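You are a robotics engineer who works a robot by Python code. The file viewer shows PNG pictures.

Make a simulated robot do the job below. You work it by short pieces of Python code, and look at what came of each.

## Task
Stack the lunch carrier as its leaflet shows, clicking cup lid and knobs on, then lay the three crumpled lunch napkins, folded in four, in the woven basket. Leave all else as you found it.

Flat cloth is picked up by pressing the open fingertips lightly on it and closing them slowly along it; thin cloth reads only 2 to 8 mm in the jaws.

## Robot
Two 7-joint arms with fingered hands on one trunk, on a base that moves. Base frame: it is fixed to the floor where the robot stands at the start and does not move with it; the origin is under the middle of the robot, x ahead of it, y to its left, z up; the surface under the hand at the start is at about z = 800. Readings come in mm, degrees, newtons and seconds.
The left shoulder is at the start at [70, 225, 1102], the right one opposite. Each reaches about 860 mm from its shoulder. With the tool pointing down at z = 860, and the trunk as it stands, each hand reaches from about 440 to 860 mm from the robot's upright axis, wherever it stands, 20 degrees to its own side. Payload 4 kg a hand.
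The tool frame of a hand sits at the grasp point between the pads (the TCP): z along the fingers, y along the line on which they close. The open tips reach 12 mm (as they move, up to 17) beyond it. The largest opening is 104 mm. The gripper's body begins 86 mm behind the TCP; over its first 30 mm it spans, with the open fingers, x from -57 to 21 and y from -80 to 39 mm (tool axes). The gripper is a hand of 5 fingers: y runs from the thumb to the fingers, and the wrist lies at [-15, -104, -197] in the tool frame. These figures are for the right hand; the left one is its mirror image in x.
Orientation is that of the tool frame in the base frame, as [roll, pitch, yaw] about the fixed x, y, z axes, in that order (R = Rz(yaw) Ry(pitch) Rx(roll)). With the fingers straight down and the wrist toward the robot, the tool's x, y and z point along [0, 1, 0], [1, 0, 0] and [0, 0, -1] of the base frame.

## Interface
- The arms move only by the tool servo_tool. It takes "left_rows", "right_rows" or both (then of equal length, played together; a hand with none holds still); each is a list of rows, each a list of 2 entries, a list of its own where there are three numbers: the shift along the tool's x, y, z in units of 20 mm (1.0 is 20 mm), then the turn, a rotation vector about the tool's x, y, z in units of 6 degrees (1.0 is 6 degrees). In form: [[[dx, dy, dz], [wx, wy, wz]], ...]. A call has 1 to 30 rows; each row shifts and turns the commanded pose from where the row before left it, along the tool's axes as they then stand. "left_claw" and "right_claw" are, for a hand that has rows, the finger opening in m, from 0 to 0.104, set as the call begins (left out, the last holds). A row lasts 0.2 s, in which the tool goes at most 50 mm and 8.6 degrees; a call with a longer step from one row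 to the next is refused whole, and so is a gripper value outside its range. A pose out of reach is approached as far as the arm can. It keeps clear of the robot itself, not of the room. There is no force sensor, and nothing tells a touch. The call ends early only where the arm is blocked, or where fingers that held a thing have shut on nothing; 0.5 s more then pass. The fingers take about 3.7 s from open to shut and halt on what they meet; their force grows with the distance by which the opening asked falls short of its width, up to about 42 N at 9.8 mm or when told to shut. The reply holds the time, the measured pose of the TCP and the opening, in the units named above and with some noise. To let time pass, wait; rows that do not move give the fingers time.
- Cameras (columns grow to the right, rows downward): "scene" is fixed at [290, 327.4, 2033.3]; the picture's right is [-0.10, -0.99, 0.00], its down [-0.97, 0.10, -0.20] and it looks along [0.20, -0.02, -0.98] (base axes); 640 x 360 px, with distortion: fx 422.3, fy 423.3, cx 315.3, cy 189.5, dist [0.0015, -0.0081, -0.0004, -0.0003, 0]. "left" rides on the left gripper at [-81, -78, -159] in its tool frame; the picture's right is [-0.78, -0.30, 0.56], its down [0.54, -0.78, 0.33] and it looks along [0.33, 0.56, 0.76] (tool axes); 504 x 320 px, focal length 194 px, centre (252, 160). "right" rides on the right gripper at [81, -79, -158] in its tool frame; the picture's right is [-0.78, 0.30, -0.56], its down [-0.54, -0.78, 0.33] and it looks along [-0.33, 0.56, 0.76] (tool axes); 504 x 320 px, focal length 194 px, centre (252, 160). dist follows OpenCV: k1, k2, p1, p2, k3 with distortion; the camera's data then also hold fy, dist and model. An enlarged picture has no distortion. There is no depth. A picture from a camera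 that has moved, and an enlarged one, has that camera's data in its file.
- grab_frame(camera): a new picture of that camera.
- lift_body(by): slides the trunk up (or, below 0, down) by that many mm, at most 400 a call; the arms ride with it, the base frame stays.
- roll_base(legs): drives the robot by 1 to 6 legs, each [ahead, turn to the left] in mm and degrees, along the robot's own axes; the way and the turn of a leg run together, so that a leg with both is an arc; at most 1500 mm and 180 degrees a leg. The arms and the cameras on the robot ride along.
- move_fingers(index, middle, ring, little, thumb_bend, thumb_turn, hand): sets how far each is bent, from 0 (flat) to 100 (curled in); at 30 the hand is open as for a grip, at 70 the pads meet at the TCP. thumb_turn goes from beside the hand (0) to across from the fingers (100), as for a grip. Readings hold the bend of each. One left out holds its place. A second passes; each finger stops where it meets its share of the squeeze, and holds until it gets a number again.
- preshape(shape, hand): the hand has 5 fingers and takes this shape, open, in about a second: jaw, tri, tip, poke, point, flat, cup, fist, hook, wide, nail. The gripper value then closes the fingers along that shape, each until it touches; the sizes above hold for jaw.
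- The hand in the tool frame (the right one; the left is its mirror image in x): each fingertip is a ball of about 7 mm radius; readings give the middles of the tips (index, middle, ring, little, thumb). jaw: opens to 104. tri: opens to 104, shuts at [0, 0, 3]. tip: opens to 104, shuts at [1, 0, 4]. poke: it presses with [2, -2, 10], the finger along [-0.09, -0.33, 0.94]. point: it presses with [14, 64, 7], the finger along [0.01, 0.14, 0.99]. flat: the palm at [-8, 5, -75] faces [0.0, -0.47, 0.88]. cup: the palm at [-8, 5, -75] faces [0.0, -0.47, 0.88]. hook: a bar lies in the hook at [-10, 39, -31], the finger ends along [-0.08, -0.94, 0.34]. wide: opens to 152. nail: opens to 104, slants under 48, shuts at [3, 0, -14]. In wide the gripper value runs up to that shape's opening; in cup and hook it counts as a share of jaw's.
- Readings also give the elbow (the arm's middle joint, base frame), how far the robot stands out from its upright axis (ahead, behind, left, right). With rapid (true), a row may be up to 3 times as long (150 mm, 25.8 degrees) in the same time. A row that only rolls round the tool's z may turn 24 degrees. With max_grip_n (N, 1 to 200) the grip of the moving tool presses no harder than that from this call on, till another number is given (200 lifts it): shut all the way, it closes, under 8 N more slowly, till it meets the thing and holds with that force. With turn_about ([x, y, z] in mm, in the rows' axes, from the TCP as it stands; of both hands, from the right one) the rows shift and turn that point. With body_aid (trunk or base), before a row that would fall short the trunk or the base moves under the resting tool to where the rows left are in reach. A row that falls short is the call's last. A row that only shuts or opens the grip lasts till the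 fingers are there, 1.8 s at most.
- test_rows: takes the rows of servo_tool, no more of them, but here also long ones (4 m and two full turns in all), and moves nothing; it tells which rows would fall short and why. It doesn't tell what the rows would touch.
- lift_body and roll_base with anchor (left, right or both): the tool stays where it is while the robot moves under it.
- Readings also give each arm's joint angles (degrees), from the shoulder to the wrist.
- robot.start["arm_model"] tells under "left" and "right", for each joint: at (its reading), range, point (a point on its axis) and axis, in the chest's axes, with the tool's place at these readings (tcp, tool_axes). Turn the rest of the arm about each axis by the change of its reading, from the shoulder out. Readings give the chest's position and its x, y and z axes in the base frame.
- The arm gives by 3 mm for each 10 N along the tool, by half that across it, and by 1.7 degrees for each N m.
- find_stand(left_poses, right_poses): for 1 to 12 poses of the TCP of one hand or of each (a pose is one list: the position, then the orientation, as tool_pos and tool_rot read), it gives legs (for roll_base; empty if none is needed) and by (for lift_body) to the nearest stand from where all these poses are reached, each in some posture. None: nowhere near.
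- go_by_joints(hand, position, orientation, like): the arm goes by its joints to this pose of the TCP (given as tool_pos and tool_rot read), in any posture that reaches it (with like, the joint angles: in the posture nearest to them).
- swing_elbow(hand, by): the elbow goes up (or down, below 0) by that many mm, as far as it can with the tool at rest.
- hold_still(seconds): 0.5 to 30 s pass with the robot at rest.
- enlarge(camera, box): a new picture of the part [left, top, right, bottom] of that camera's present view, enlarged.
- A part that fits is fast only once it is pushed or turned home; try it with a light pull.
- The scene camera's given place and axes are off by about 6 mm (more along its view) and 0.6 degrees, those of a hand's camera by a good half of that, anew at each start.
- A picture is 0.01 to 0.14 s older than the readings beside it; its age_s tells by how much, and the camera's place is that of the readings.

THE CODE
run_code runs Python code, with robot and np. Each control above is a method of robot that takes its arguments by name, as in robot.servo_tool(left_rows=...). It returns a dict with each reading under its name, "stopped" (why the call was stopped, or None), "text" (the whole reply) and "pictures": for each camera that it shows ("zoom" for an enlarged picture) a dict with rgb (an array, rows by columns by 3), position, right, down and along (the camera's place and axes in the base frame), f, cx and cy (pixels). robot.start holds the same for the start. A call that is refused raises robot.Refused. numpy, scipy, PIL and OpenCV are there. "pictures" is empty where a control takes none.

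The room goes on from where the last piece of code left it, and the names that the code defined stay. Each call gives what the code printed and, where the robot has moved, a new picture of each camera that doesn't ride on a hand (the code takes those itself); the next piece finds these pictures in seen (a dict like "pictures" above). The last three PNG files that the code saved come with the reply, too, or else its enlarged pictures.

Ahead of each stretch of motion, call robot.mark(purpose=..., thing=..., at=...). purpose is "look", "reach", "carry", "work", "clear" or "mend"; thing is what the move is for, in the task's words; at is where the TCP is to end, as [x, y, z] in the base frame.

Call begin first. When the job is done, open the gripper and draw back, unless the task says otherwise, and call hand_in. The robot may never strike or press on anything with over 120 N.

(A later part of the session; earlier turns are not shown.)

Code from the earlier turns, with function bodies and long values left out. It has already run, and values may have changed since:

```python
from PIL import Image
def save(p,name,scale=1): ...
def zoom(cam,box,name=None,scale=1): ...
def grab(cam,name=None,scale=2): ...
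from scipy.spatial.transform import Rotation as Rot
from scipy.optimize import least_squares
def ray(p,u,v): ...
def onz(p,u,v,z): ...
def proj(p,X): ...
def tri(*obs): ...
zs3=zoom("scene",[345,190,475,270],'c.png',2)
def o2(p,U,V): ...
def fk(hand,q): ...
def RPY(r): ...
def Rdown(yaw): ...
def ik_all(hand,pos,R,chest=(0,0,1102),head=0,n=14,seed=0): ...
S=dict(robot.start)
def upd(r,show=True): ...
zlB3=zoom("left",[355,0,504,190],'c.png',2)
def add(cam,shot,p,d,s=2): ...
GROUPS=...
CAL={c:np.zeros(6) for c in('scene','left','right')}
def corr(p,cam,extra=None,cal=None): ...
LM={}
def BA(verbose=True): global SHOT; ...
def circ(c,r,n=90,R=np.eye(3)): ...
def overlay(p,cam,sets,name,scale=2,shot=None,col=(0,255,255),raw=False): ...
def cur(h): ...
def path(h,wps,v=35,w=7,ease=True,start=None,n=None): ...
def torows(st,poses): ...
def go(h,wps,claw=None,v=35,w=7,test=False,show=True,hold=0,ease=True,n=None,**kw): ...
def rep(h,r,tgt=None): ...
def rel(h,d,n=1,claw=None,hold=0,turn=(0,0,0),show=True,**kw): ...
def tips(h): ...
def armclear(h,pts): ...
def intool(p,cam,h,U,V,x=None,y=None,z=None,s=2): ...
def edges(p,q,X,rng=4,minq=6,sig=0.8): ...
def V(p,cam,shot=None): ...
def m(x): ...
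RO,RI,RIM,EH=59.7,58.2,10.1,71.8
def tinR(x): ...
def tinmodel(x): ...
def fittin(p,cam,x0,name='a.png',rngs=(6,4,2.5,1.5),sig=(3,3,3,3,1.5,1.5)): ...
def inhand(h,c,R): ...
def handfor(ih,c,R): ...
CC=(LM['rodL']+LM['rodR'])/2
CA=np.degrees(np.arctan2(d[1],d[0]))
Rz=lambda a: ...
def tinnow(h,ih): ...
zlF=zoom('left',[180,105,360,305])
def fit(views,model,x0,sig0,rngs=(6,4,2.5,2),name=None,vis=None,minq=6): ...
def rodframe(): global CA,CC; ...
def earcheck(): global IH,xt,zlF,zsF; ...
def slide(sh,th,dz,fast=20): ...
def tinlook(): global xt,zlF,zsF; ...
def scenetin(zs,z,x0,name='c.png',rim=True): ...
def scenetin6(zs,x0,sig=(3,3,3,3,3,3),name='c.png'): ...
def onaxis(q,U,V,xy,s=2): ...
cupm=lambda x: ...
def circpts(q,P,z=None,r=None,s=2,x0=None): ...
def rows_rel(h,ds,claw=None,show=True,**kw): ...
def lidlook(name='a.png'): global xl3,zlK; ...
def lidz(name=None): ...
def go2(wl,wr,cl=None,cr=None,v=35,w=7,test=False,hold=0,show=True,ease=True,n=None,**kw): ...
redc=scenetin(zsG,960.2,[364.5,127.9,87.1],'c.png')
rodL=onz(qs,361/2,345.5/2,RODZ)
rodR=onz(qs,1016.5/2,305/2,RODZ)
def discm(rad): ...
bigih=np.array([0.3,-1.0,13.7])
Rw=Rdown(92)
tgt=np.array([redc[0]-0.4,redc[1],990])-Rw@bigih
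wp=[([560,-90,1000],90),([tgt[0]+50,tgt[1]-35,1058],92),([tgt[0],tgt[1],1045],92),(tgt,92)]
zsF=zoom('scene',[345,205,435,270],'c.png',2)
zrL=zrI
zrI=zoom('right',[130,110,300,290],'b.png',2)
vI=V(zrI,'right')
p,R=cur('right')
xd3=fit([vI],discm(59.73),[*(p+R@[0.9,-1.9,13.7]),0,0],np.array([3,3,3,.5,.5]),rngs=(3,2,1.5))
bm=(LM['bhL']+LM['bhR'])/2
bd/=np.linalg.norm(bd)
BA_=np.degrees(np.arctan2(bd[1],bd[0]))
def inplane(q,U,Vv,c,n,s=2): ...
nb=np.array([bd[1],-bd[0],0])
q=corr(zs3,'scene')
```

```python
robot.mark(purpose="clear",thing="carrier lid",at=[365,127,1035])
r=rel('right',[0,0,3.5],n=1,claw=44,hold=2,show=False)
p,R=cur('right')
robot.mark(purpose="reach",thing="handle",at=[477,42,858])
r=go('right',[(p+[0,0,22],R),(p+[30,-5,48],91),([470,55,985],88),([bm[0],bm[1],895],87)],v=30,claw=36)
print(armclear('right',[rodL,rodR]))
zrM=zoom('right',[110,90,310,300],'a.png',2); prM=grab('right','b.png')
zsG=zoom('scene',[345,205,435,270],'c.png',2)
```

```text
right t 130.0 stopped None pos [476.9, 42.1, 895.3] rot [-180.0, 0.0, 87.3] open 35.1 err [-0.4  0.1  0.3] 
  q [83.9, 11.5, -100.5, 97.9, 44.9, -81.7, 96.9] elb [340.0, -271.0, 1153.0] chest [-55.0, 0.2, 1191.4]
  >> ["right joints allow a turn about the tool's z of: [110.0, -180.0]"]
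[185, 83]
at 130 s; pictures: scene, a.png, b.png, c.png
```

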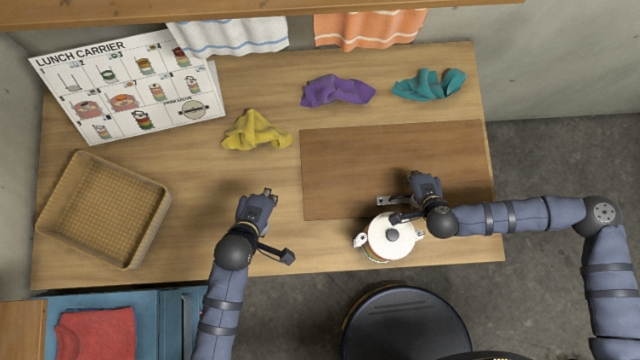

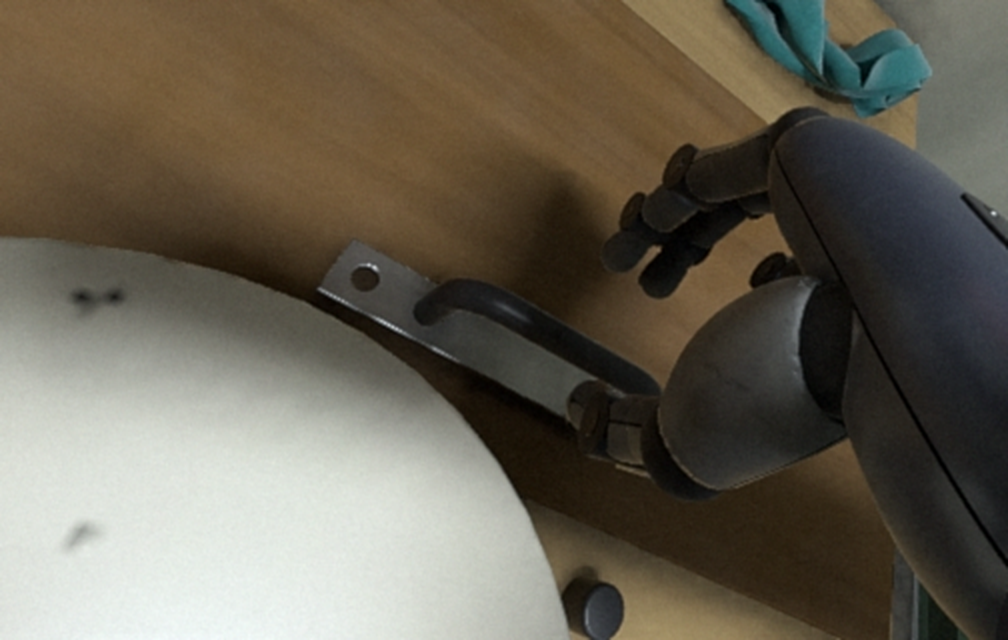

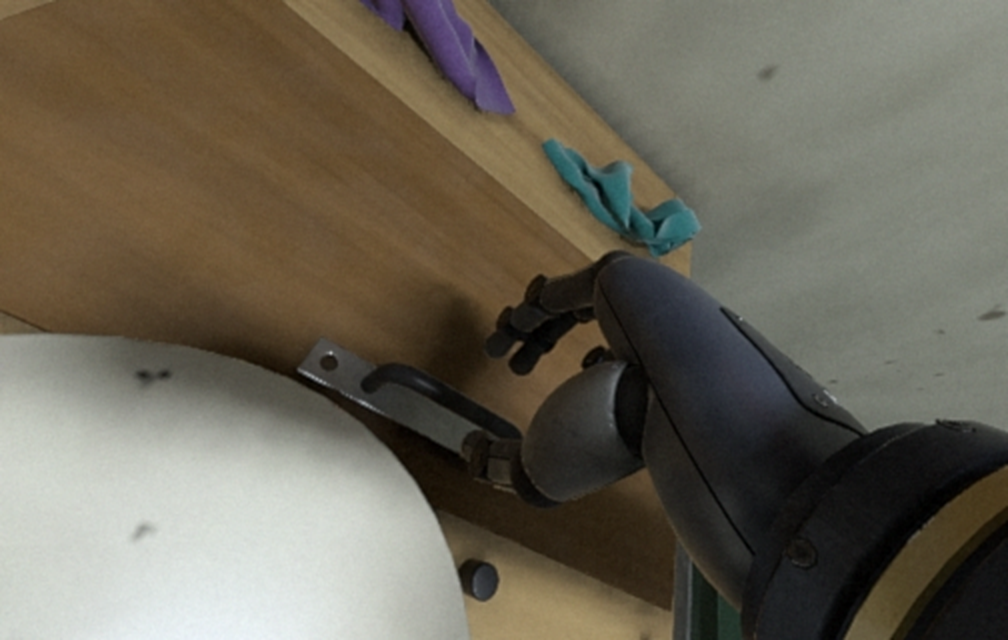

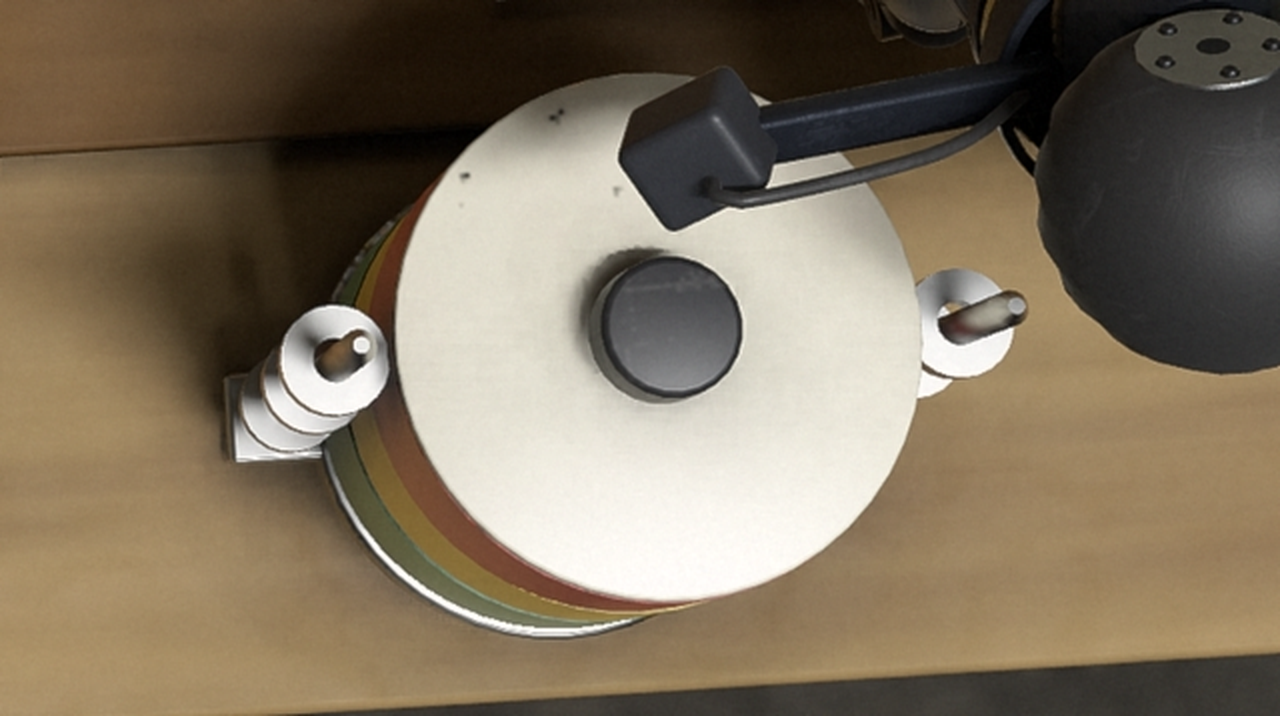

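```python
Rh=Rot.from_rotvec(bd*np.radians(7)).as_matrix()@Rdown(87)
ax=np.array([bm[0]+0.3,bm[1],857]); tgt=ax-Rh@[0,0,2.0]
print(ik_all('right',[363,128,1062],Rh,S['chest position'],n=1)[0][:3])
r=go('right',[(tgt+[2,0,16],Rh),(tgt,Rh)],v=14)
print(armclear('right',[rodL,rodR]))
r=rel('right',[0,0,0],claw=0,hold=5,max_grip_n=25)
print(S['right_fingertips'])
zrN=zoom('right',[110,90,310,300],'a.png',2); pN=cur('right')
robot.mark(purpose="carry",thing="handle",at=[363,128,1040])
p,R=cur('right')
r=go('right',[(p+[5,0,60],R)],v=18)
zrO=zoom('right',[110,90,310,300],'b.png',2)
```

```text
(np.float64(0.0), np.float64(19.3), array([ 118.2,   -3.7, -100. ,  100.2,   86.8,  -82.1,  106.9]))
right t 131.3 stopped None pos [477.9, 42.1, 858.5] rot [-173.0, -0.2, 86.8] open 35.1 err [ 0.   0.1 -0.5] 
  q [80.0, 10.8, -99.7, 91.2, 49.1, -77.8, 91.9] elb [337.0, -267.0, 1131.0] chest [-55.0, 0.2, 1191.4]
  >> ["right joints allow a turn about the tool's z of: [90.0, -150.0]"]
[180, 70]
right t 134.4 stopped None pos [478.0, 42.3, 858.4] rot [-173.0, -0.3, 86.8] open 1.2 err None 
  q [80.0, 10.8, -99.7, 91.2, 49.0, -77.8, 91.9] elb [337.0, -267.0, 1131.0] chest [-54.9, 0.3, 1191.4]
  >> ["right joints allow a turn about the tool's z of: [90.0, -150.0]"]
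[[4.5, 7.2, 3.2], [-10.6, 3.2, 1.8], [-25.4, -5.0, -64.4], [-37.8, -5.4, -70.7], [-2.4, 4.7, -1.3]]
right t 135.8 stopped None pos [482.2, 42.8, 918.7] rot [-173.0, -0.3, 86.8] open 0.0 err [-0.8  0.5  0.3] 
  q [85.5, 11.5, -96.0, 93.3, 54.9, -81.8, 89.6] elb [341.0, -271.0, 1165.0] chest [-55.0, 0.3, 1192.4]
  >> ["right joints allow a turn about the tool's z of: [90.0, -150.0]"]
at 136 s; pictures: scene, a.png, b.png
```

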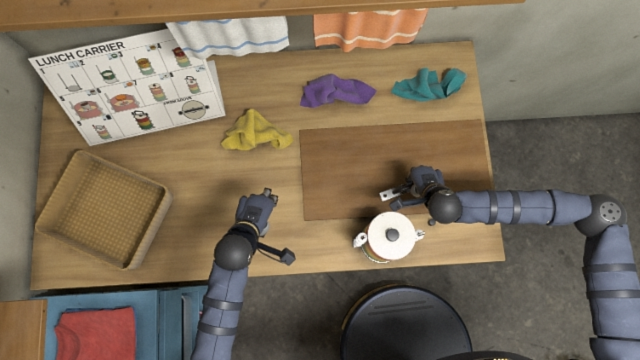

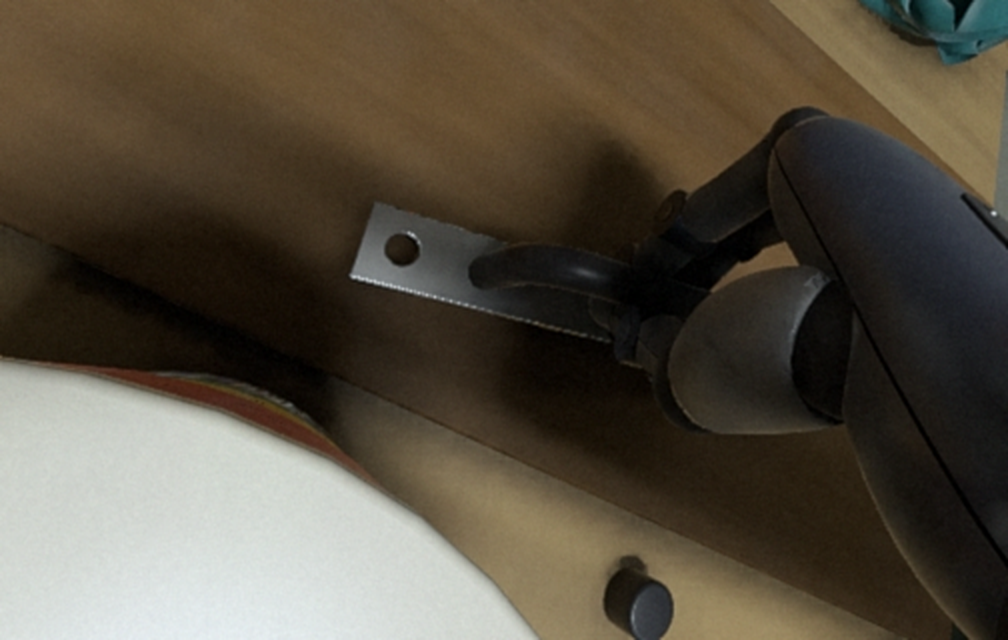

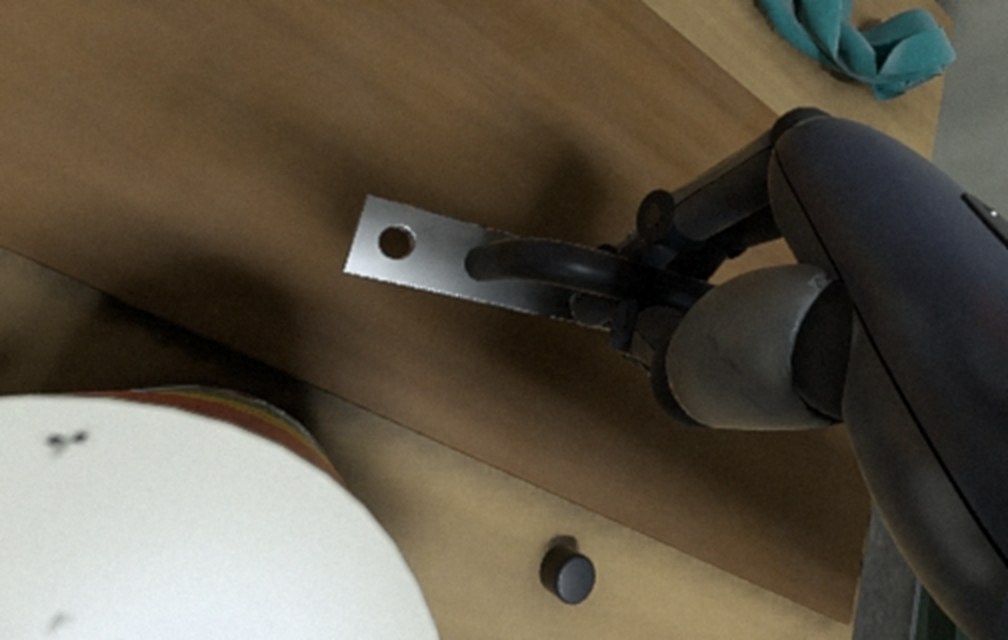

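```python
print(S['right_fingertips'],S['right_bend'])
z=zoom('right',[170,135,290,215]); im=np.clip((z['rgb']/255.)**0.55*255,0,255).astype(np.uint8); Image.fromarray(im).resize((1008,640),Image.LANCZOS).save('a.png')
zsH=zoom('scene',[365,155,470,225],'c.png',2)
```

```text
[[11.5, 3.5, 3.9], [-8.9, -3.3, -1.3], [-24.8, -4.2, -66.7], [-37.8, -5.4, -70.7], [3.3, 7.4, -2.4]] [71.0, 74.0, 100.0, 100.0, 78.0, 100.0]
at 136 s; pictures: a.png, c.png
```

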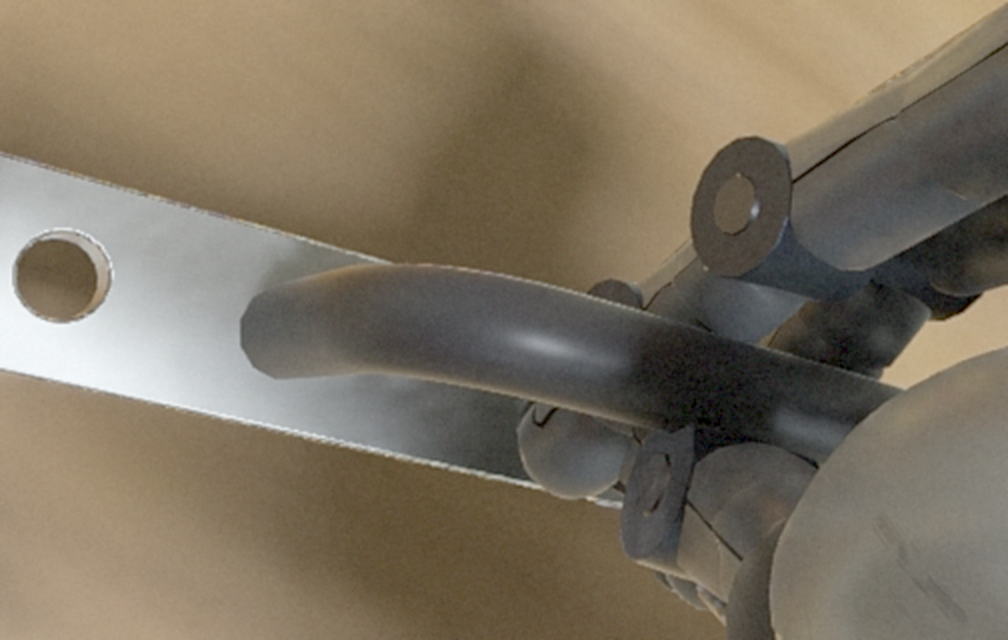

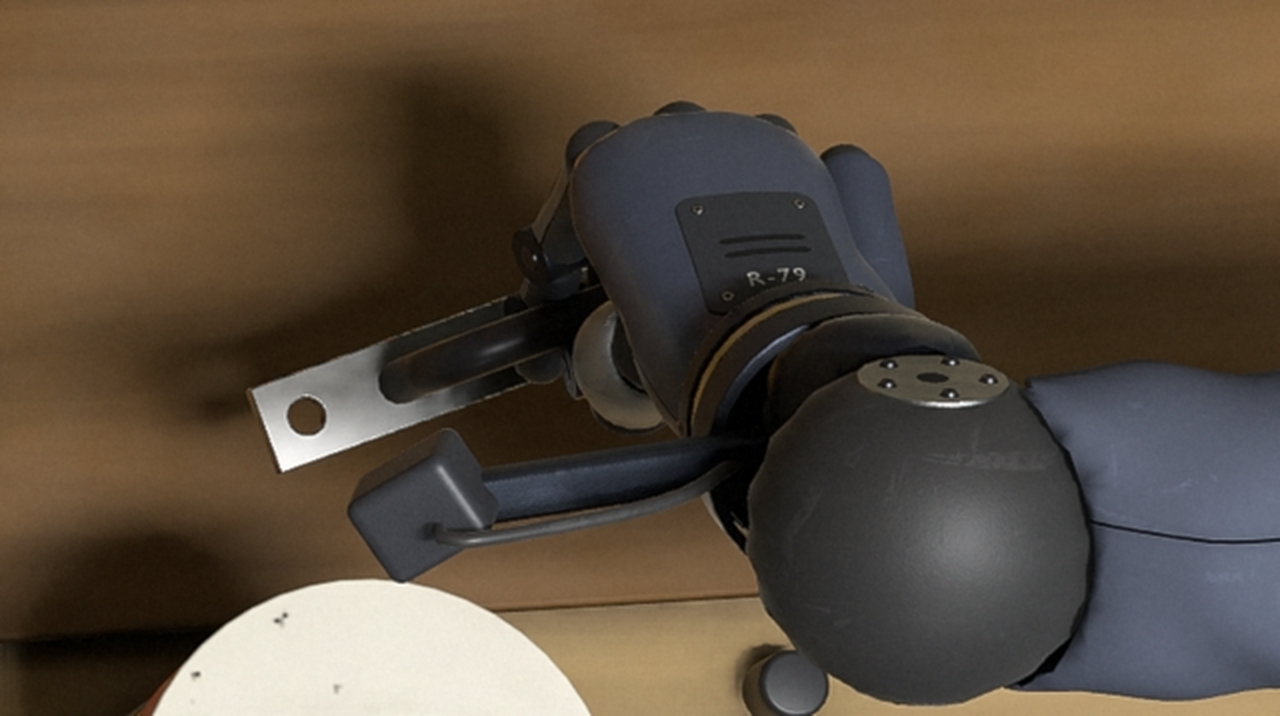

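```python
CAL0={k:v.copy() for k,v in CAL.items()}; LM0=dict(LM)
add('right','rM',zrM,dict(bhL=(365,277),bLf=(353,240),bLn=(318,288),k1=(603,611)))
add('right','rL',zrL,dict(matLn=(97,4),rodL2=(412,140),k2=(864,583)))
add('scene',0,zsG,dict(rodL2=(361,345.5)))
LM['rodL2']=rodL.copy(); GROUPS[4].append('rodL2')
BA(verbose=False); print(CAL, CAL0, LM['rodL2'], LM['k1'],LM['k2'],LM['bhL'])
vL=V(zrL,'right','rL'); xx=fit([vL],discm(59.73),[363.5,128,988,0,0],np.array([3,3,3,.5,.5]),rngs=(3,2,1.5))
print(onz(corr(zsG,'scene'),361/2,345.5/2,LM['rodL'][2]),rodL)
```

```text
{'scene': array([-2.4,  4.2,  1.2,  0.2,  0.1,  0.4]), 'left': array([-0.2, -1.1, -0.2, -0.3, -0.1, -0.4]), 'right': array([ 0.6, -0.7,  2.3, -0.1, -0.1,  0.2])} {'scene': array([-0.7,  4.2,  1.7,  0.2,  0.1,  0.5]), 'left': array([-0.1, -1.7, -1.1, -0.3, -0.1, -0.4]), 'right': array([-0.5, -0.9,  1.7, -0.2,  0.1,  0.3])} [ 366.8  200.3 1013. ] [401.3 -25.3 818. ] [ 386.  -193.1  818.1] [481.3 113.9 813.3]
fit [363.76 128.02 988.45  -0.58  -1.25] sd [0.06 0.07 0.16 0.19 0.16] n 81 inl 78
[ 366.8  200.2 1013. ] [ 366.7  199.7 1013.6]
at 136 s; pictures: none, as the robot has not moved
```

```python
RODZ=LM['rodL'][2]; qs=corr(zsG,'scene')
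rodL=onz(qs,361/2,345.5/2,RODZ); rodR=onz(qs,1016.5/2,305/2,RODZ); rodframe(); print(rodL,rodR,CC,CA)
BL=(np.linalg.norm(LM['bLf']-LM['bRf'])+np.linalg.norm(LM['bLn']-LM['bRn']))/4; BW=(np.linalg.norm(LM['bLf']-LM['bLn'])+np.linalg.norm(LM['bRf']-LM['bRn']))/4; print(BL,BW)
def barpts(x):
    c=np.array(x[:3]);R=tinR(x)
    return dict(hL=c+R@[EH,0,0],hR=c+R@[-EH,0,0],Lf=c+R@[BL,-BW,0],Ln=c+R@[BL,BW,0],Rf=c+R@[-BL,-BW,0],Rn=c+R@[-BL,BW,0],top=c+R@[0,0,42.7],legL=c+R@[45,0,0])
def barmodel(x):
    c=np.array(x[:3]);R=tinR(x)
    t=np.linspace(0,1,60,endpoint=False)[:,None]; t2=np.linspace(0,1,10,endpoint=False)[:,None]
    A,B,C,D=[np.array(k) for k in([BL,-BW,0],[BL,BW,0],[-BL,BW,0],[-BL,-BW,0])]
    rect=np.vstack([A+(B-A)*t2,B+(C-B)*t,C+(D-C)*t2,D+(A-D)*t])
    return [c+rect@R.T,circ(c+R@[EH,0,0],4.9,20,R),circ(c-R@[EH,0,0],4.9,20,R)]
def bararch(x):
    c=np.array(x[:3]);R=tinR(x); return c+np.c_[np.linspace(-35,35,15),np.zeros(15),np.full(15,42.7)]@R.T
def barfit(obs,lines,x0):
    def f(x):
        P=barpts(x); r=[]
        for q,d in obs:
            for k,(U,Vv) in d.items(): r+=list(proj(q,P[k])[0]-[U/2,Vv/2])
        for q,(a,b),(U,Vv) in lines:
            A,B=proj(q,np.array([P[a],P[b]])); t=(B-A)/np.linalg.norm(B-A); e=np.array([U/2,Vv/2])-A; r.append(e[0]*t[1]-e[1]*t[0])
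        return np.r_[np.array(r)/.6,(x[4:]-x0[4:])/8]
    s=least_squares(f,np.array(x0,float)); 
    with np.printoptions(precision=2): print('bar',s.x,'sd',np.sqrt(np.diag(np.linalg.inv(s.jac.T@s.jac))),'rms',np.sqrt(np.mean(s.fun**2)))
    return s.x
qO=corr(zrO,'right'); qH=corr(zsH,'scene')
xb=barfit([(qO,dict(hL=(396,241),Lf=(366,195),Ln=(343,272))),(qH,dict(hL=(306,415),Lf=(251,391),Ln=(281,472)))],[(qO,('Ln','Rn'),(570,320)),(qH,('Ln','Rn'),(524,385)),(qH,('Lf','Rf'),(515,295))],np.array([482,42,885,104,0,0.]))
overlay(zrO,'right',barmodel(xb)+[bararch(xb)],'a.png');overlay(zsH,'scene',barmodel(xb)+[bararch(xb)],'c.png')
IB=inhand('right',xb[:3],tinR(xb)); print(IB[0],IB[0]+IB[1]@[0,0,42.7])
```

```text
[ 366.8  200.2 1013. ] [ 359.5   56.7 1013. ] [ 363.1  128.5 1013. ] 87.09780481620224
83.51547579461388 11.652498970000757
bar [496.53  45.64 894.35 103.6   -6.26  -1.39] sd [0.74 0.39 5.56 0.38 3.72 4.03] rms 0.7166878442621861
[ 3.5 17.  22.5] [  1.4   7.7 -19.2]
at 136 s; pictures: a.png, c.png
```

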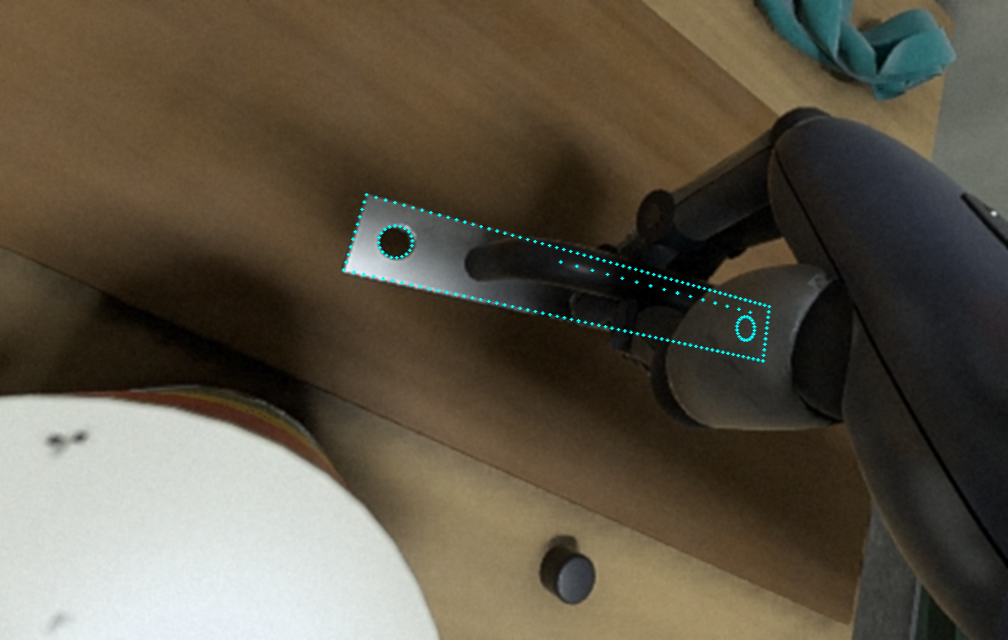

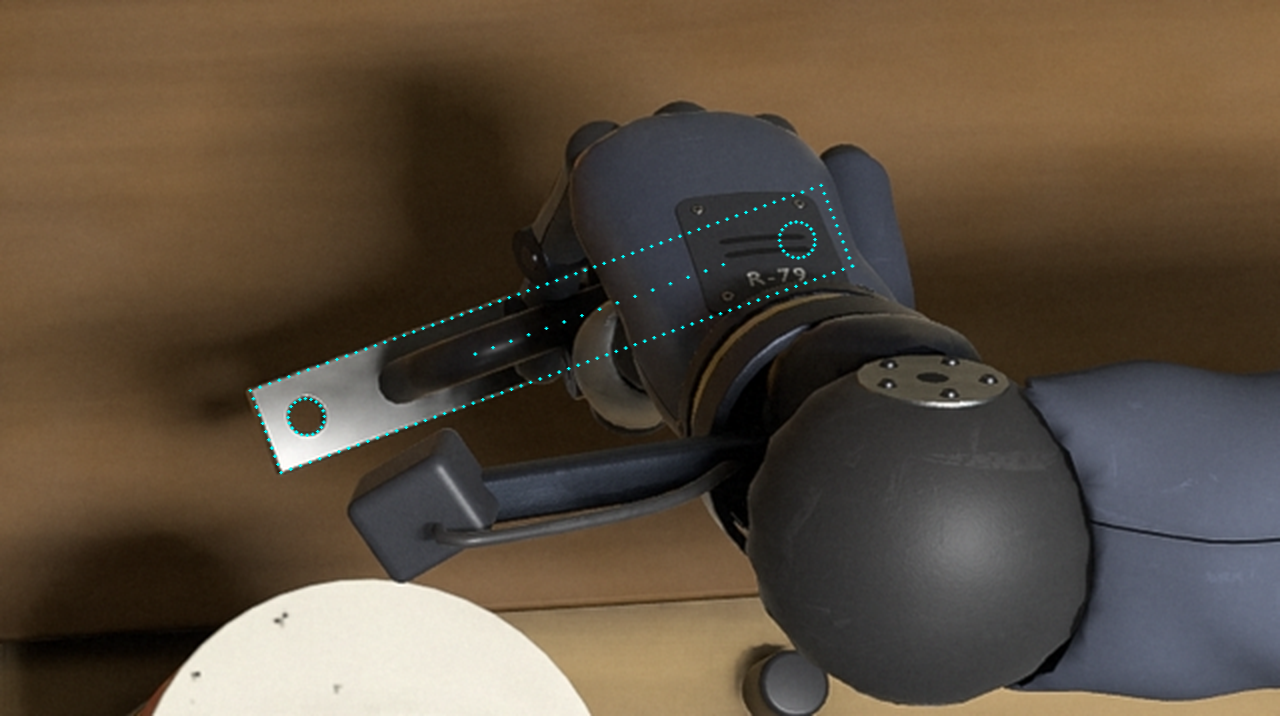

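```python
xb[4]=-4.5; xb[5]=-1
IB=inhand('right',xb[:3],tinR(xb))
pp,RR=handfor(IB,[CC[0],CC[1],1026],Rz(CA)); print(pp,Rot.from_matrix(RR).as_euler('xyz',degrees=True))
p,R=cur('right')
wp=[(p+[0,5,95],R),([pp[0]+60,pp[1]-35,pp[2]+22],RR),(pp+[0,0,12],RR),(pp,RR)]
r=go('right',wp,v=24,w=5)
print(S['right_fingertips'])
zrO=zoom('right',[110,90,310,300]); zsH=zoom('scene',[345,205,435,270])
xb1=tinnow('right',IB); print(xb1)
overlay(zrO,'right',barmodel(xb1)+[bararch(xb1),circ(rodL,1.8,8)],'a.png');overlay(zsH,'scene',barmodel(xb1)+[bararch(xb1)],'c.png')
save(zsH,'b.png',2)
```

```text
[ 350.5  130.2 1051.4] [-169.     2.    70.4]
right t 139.0 stopped None pos [351.2, 130.8, 1050.7] rot [-169.0, 2.3, 70.1] open 0.0 err [ 0.7  0.6 -0.7] 
  q [107.3, -7.6, -92.1, 93.9, 85.5, -99.4, 118.9] elb [325.0, -161.0, 1289.0] chest [-54.9, 0.5, 1192.5]
  >> ["right joints allow a turn about the tool's z of: [40.0, -210.0]"]
[[10.9, 4.1, 2.9], [-10.2, -2.6, -1.9], [-24.8, -4.2, -66.7], [-37.8, -5.4, -70.7], [2.1, 8.0, -2.7]]
[ 363.7  128.9 1025.3   86.8    0.1    0.3]
at 139 s; pictures: scene, a.png, c.png, b.png
```

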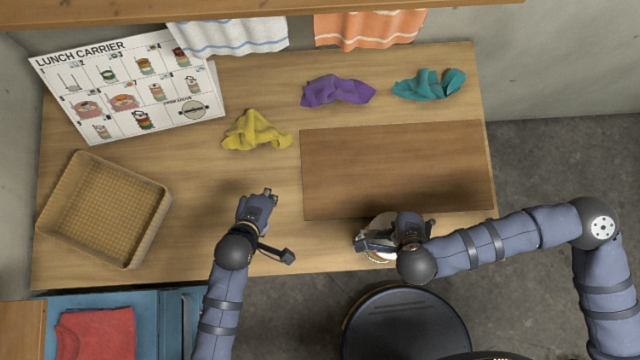

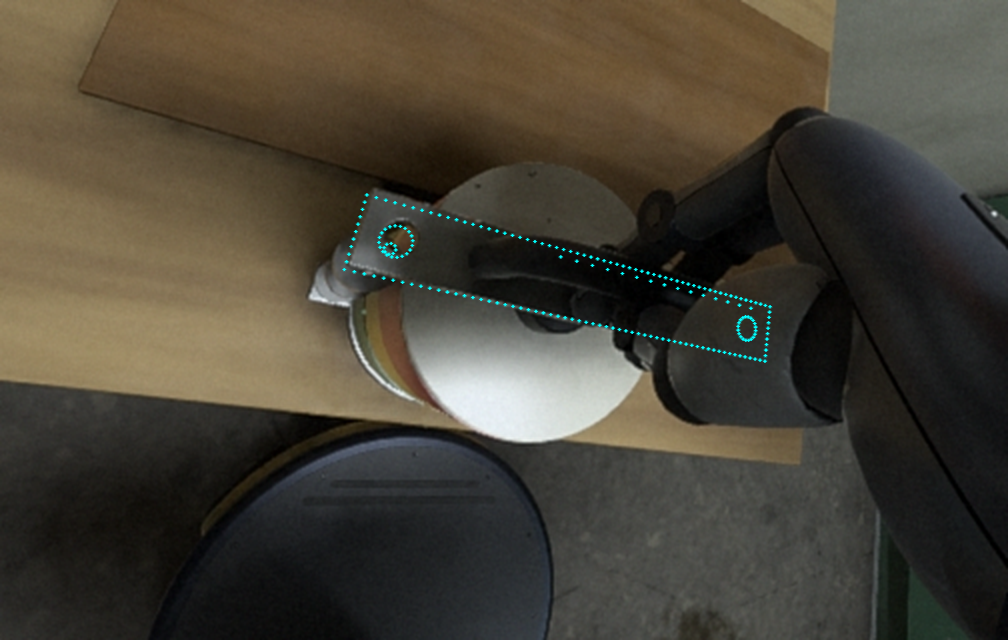

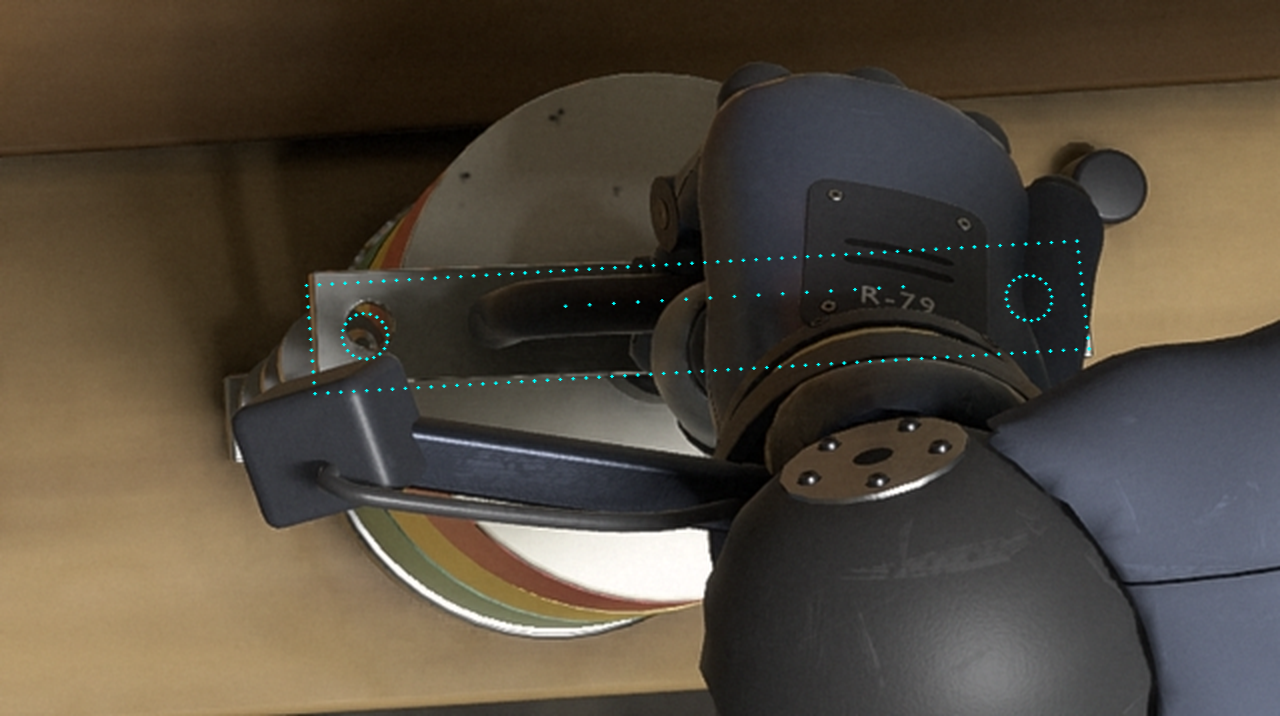

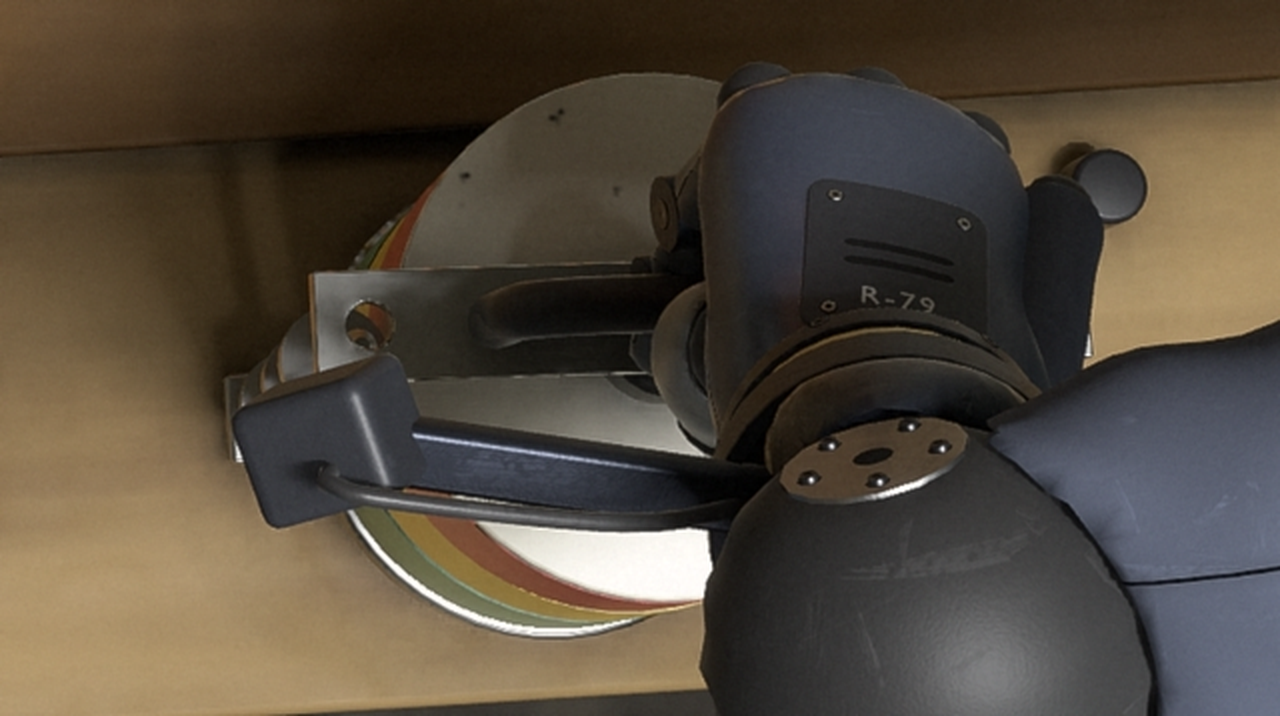

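```python
qO=corr(zrO,'right'); qH=corr(zsH,'scene')
xb=barfit([(qO,dict(hL=(400,235),Lf=(372,188),Ln=(349,266))),(qH,dict(hL=(370,324),Lf=(314,273),Rn=(1092,355)))],[(qH,('Ln','Rn'),(600,374)),(qH,('Lf','Rf'),(630,261))],xb1)
P=barpts(xb); print(P['hL'],P['hR'],rodL,rodR)
save(zrO,'b.png',2)
overlay(zrO,'right',barmodel(xb)+[bararch(xb),circ(rodL,1.8,8)],'a.png');overlay(zsH,'scene',barmodel(xb)+[bararch(xb)],'c.png')
dL=rodL[:2]-P['hL'][:2]; dR=rodR[:2]-P['hR'][:2]; print(dL,dR)
```

```text
bar [ 364.23  127.82 1025.19   85.6    -4.9     0.27] sd [0.2  0.31 1.79 0.12 6.13 0.96] rms 1.2242419091225663
[ 369.8  199.4 1024.8] [ 358.7   56.2 1025.5] [ 366.8  200.2 1013. ] [ 359.5   56.7 1013. ]
[-3.   0.8] [0.8 0.5]
at 139 s; pictures: b.png, a.png, c.png
```

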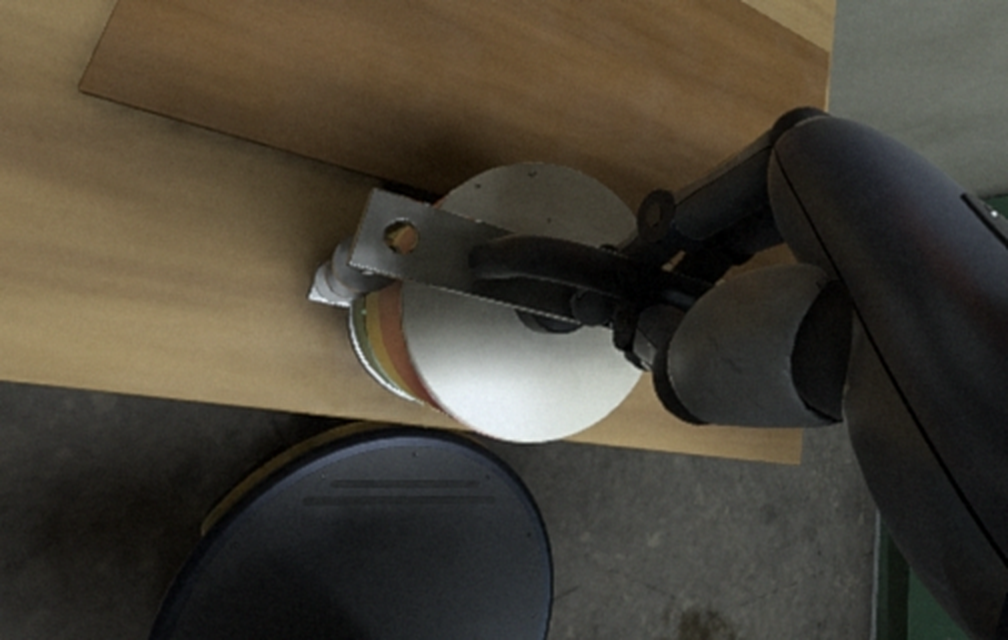

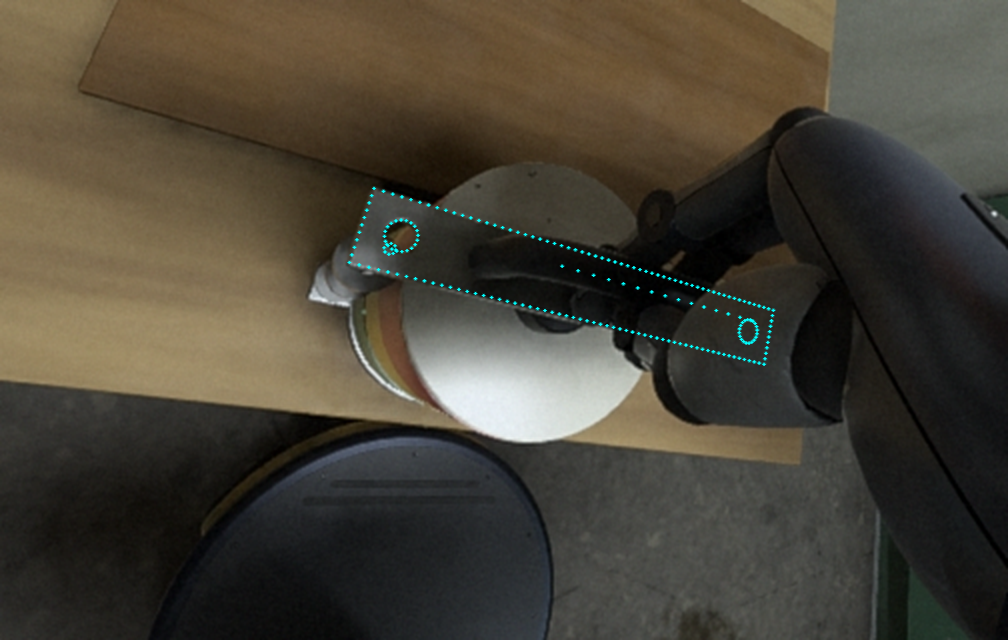

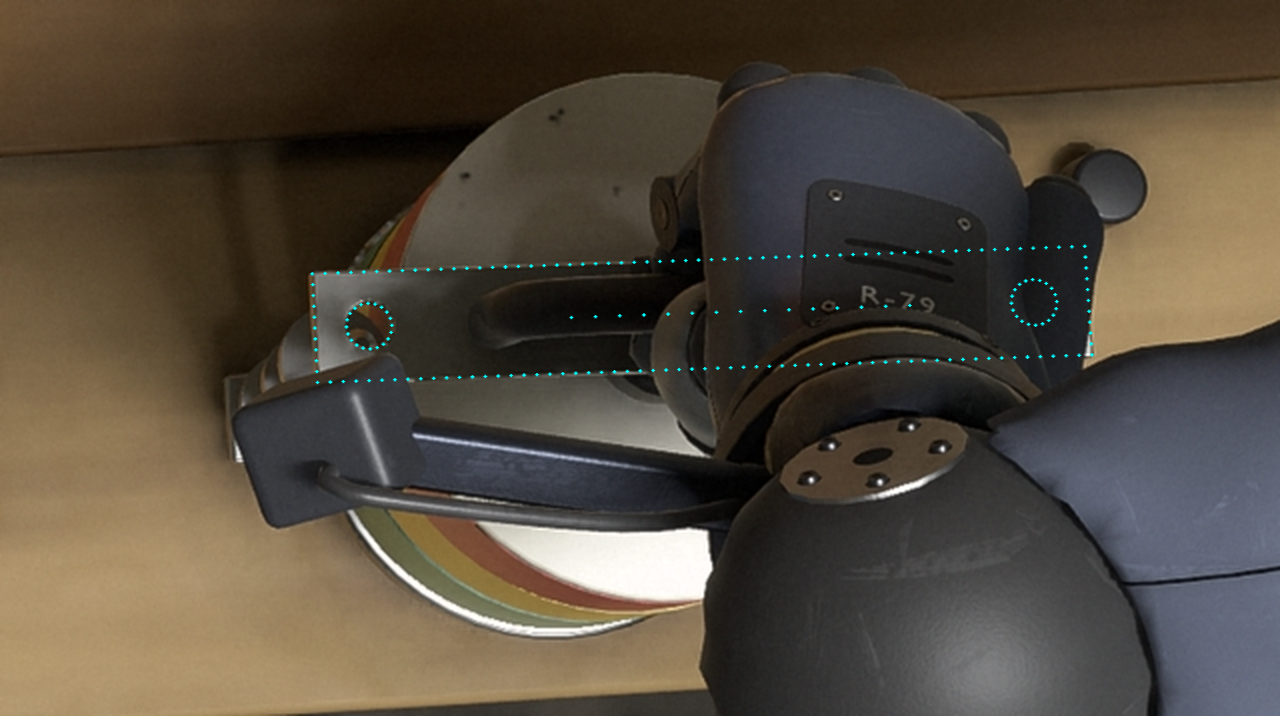

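```python
xb[4]=0;xb[5]=0
IB=inhand('right',xb[:3],tinR(xb))
pp,RR=handfor(IB,[CC[0],CC[1],1022],Rz(CA))
ps=[(pp+[0,0,dz],RR) for dz in (0,-2,-5,-9,-13,-17,-20)]
r=robot.servo_tool(right_rows=torows(cur('right'),ps)); upd(r,False); rep('right',r,ps[-1][0])
zrO=zoom('right',[110,90,310,300]); zsH=zoom('scene',[345,205,435,270])
xb1=tinnow('right',IB); print(xb1)
overlay(zrO,'right',barmodel(xb1),'a.png');overlay(zsH,'scene',barmodel(xb1),'c.png')
```

```text
right t 140.9 stopped None pos [349.8, 128.7, 1031.7] rot [-169.3, 2.5, 71.7] open 0.0 err [-0.2 -2.4  4.2] 
  q [105.5, -7.7, -93.9, 95.1, 83.2, -98.0, 118.9] elb [327.9, -161.0, 1278.0] chest [-56.1, -0.8, 1192.7]
  >> ["right joints allow a turn about the tool's z of: [50.0, -210.0]"]
[ 363.   126.  1006.3   87.2   -0.2    0.3]
at 141 s; pictures: scene, a.png, c.png
```

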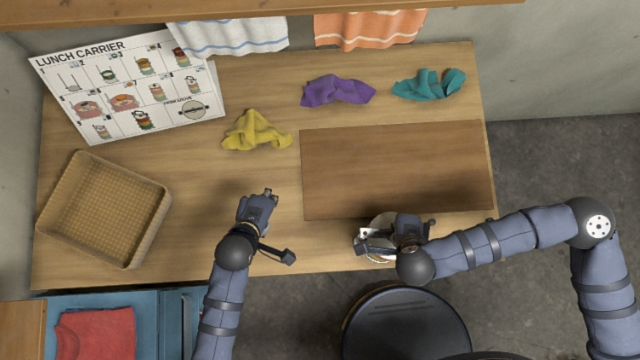

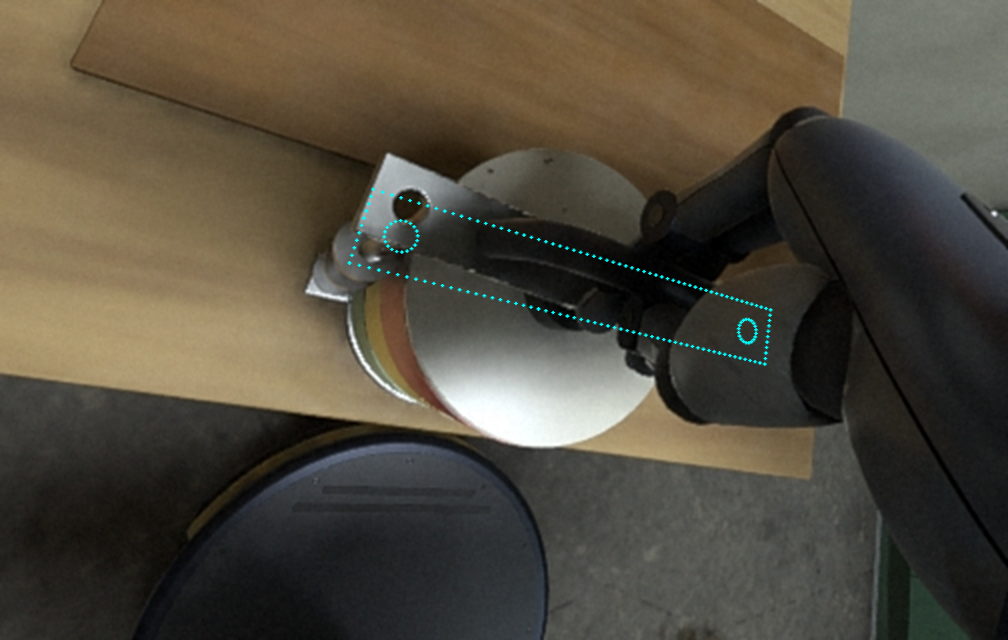

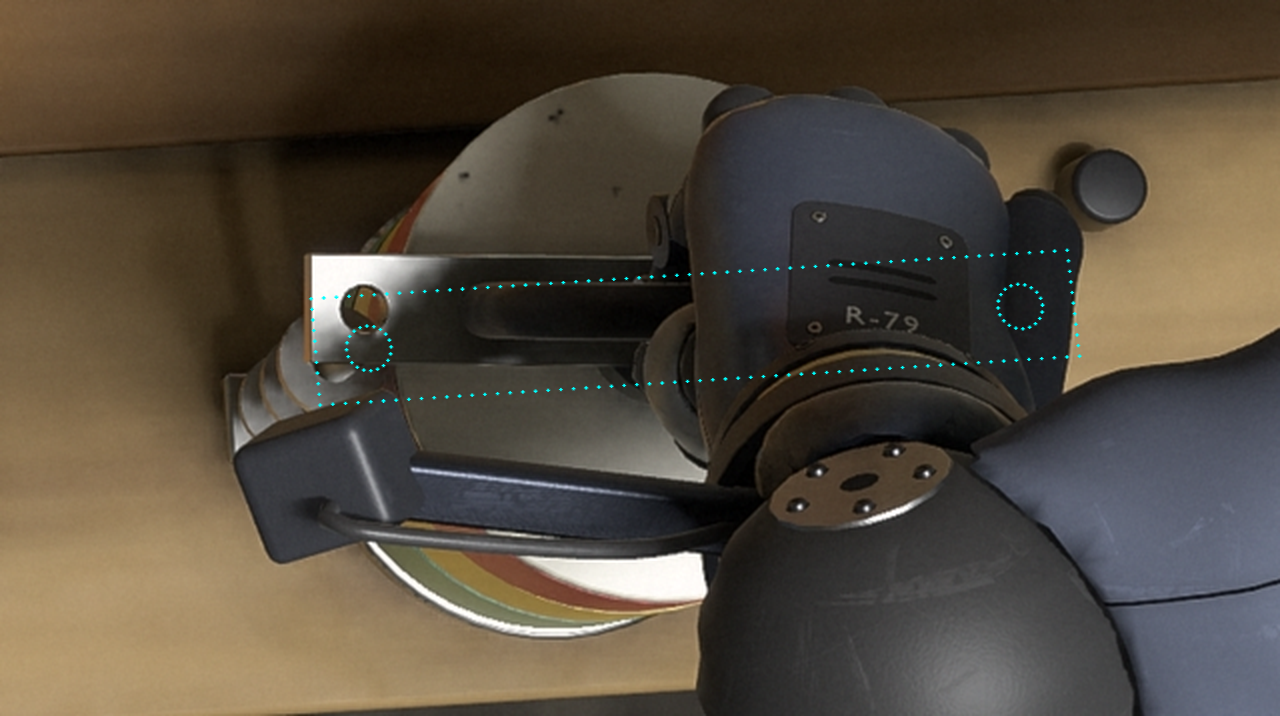

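```python
robot.mark(purpose="mend",thing="handle",at=[350,130,1048])
r=rows_rel('right',[[0,0,7],[0,0,8],[0,0,6]])
print(S['right_fingertips'])
zrO=zoom('right',[110,90,310,300]); zsH=zoom('scene',[345,205,435,270])
xb1=tinnow('right',IB); print(xb1)
overlay(zrO,'right',barmodel(xb1),'a.png');overlay(zsH,'scene',barmodel(xb1),'c.png')
```

```text
right t 142.1 stopped None pos [350.2, 130.5, 1048.9] rot [-168.9, 2.3, 71.8] open 0.0 err [ 0.4  1.8 -3.8] 
  q [106.8, -7.3, -91.9, 94.5, 84.7, -99.3, 117.9] elb [326.0, -163.0, 1286.0] chest [-54.9, 0.2, 1192.6]
  >> ["right joints allow a turn about the tool's z of: [40.0, -210.0]"]
[[9.5, 1.9, 2.7], [-9.4, -4.7, -4.4], [-24.5, -4.4, -66.2], [-37.8, -5.4, -70.7], [-0.7, 8.8, -2.8]]
[ 363.3  127.9 1023.4   87.3    0.1   -0. ]
at 142 s; pictures: scene, a.png, c.png
```

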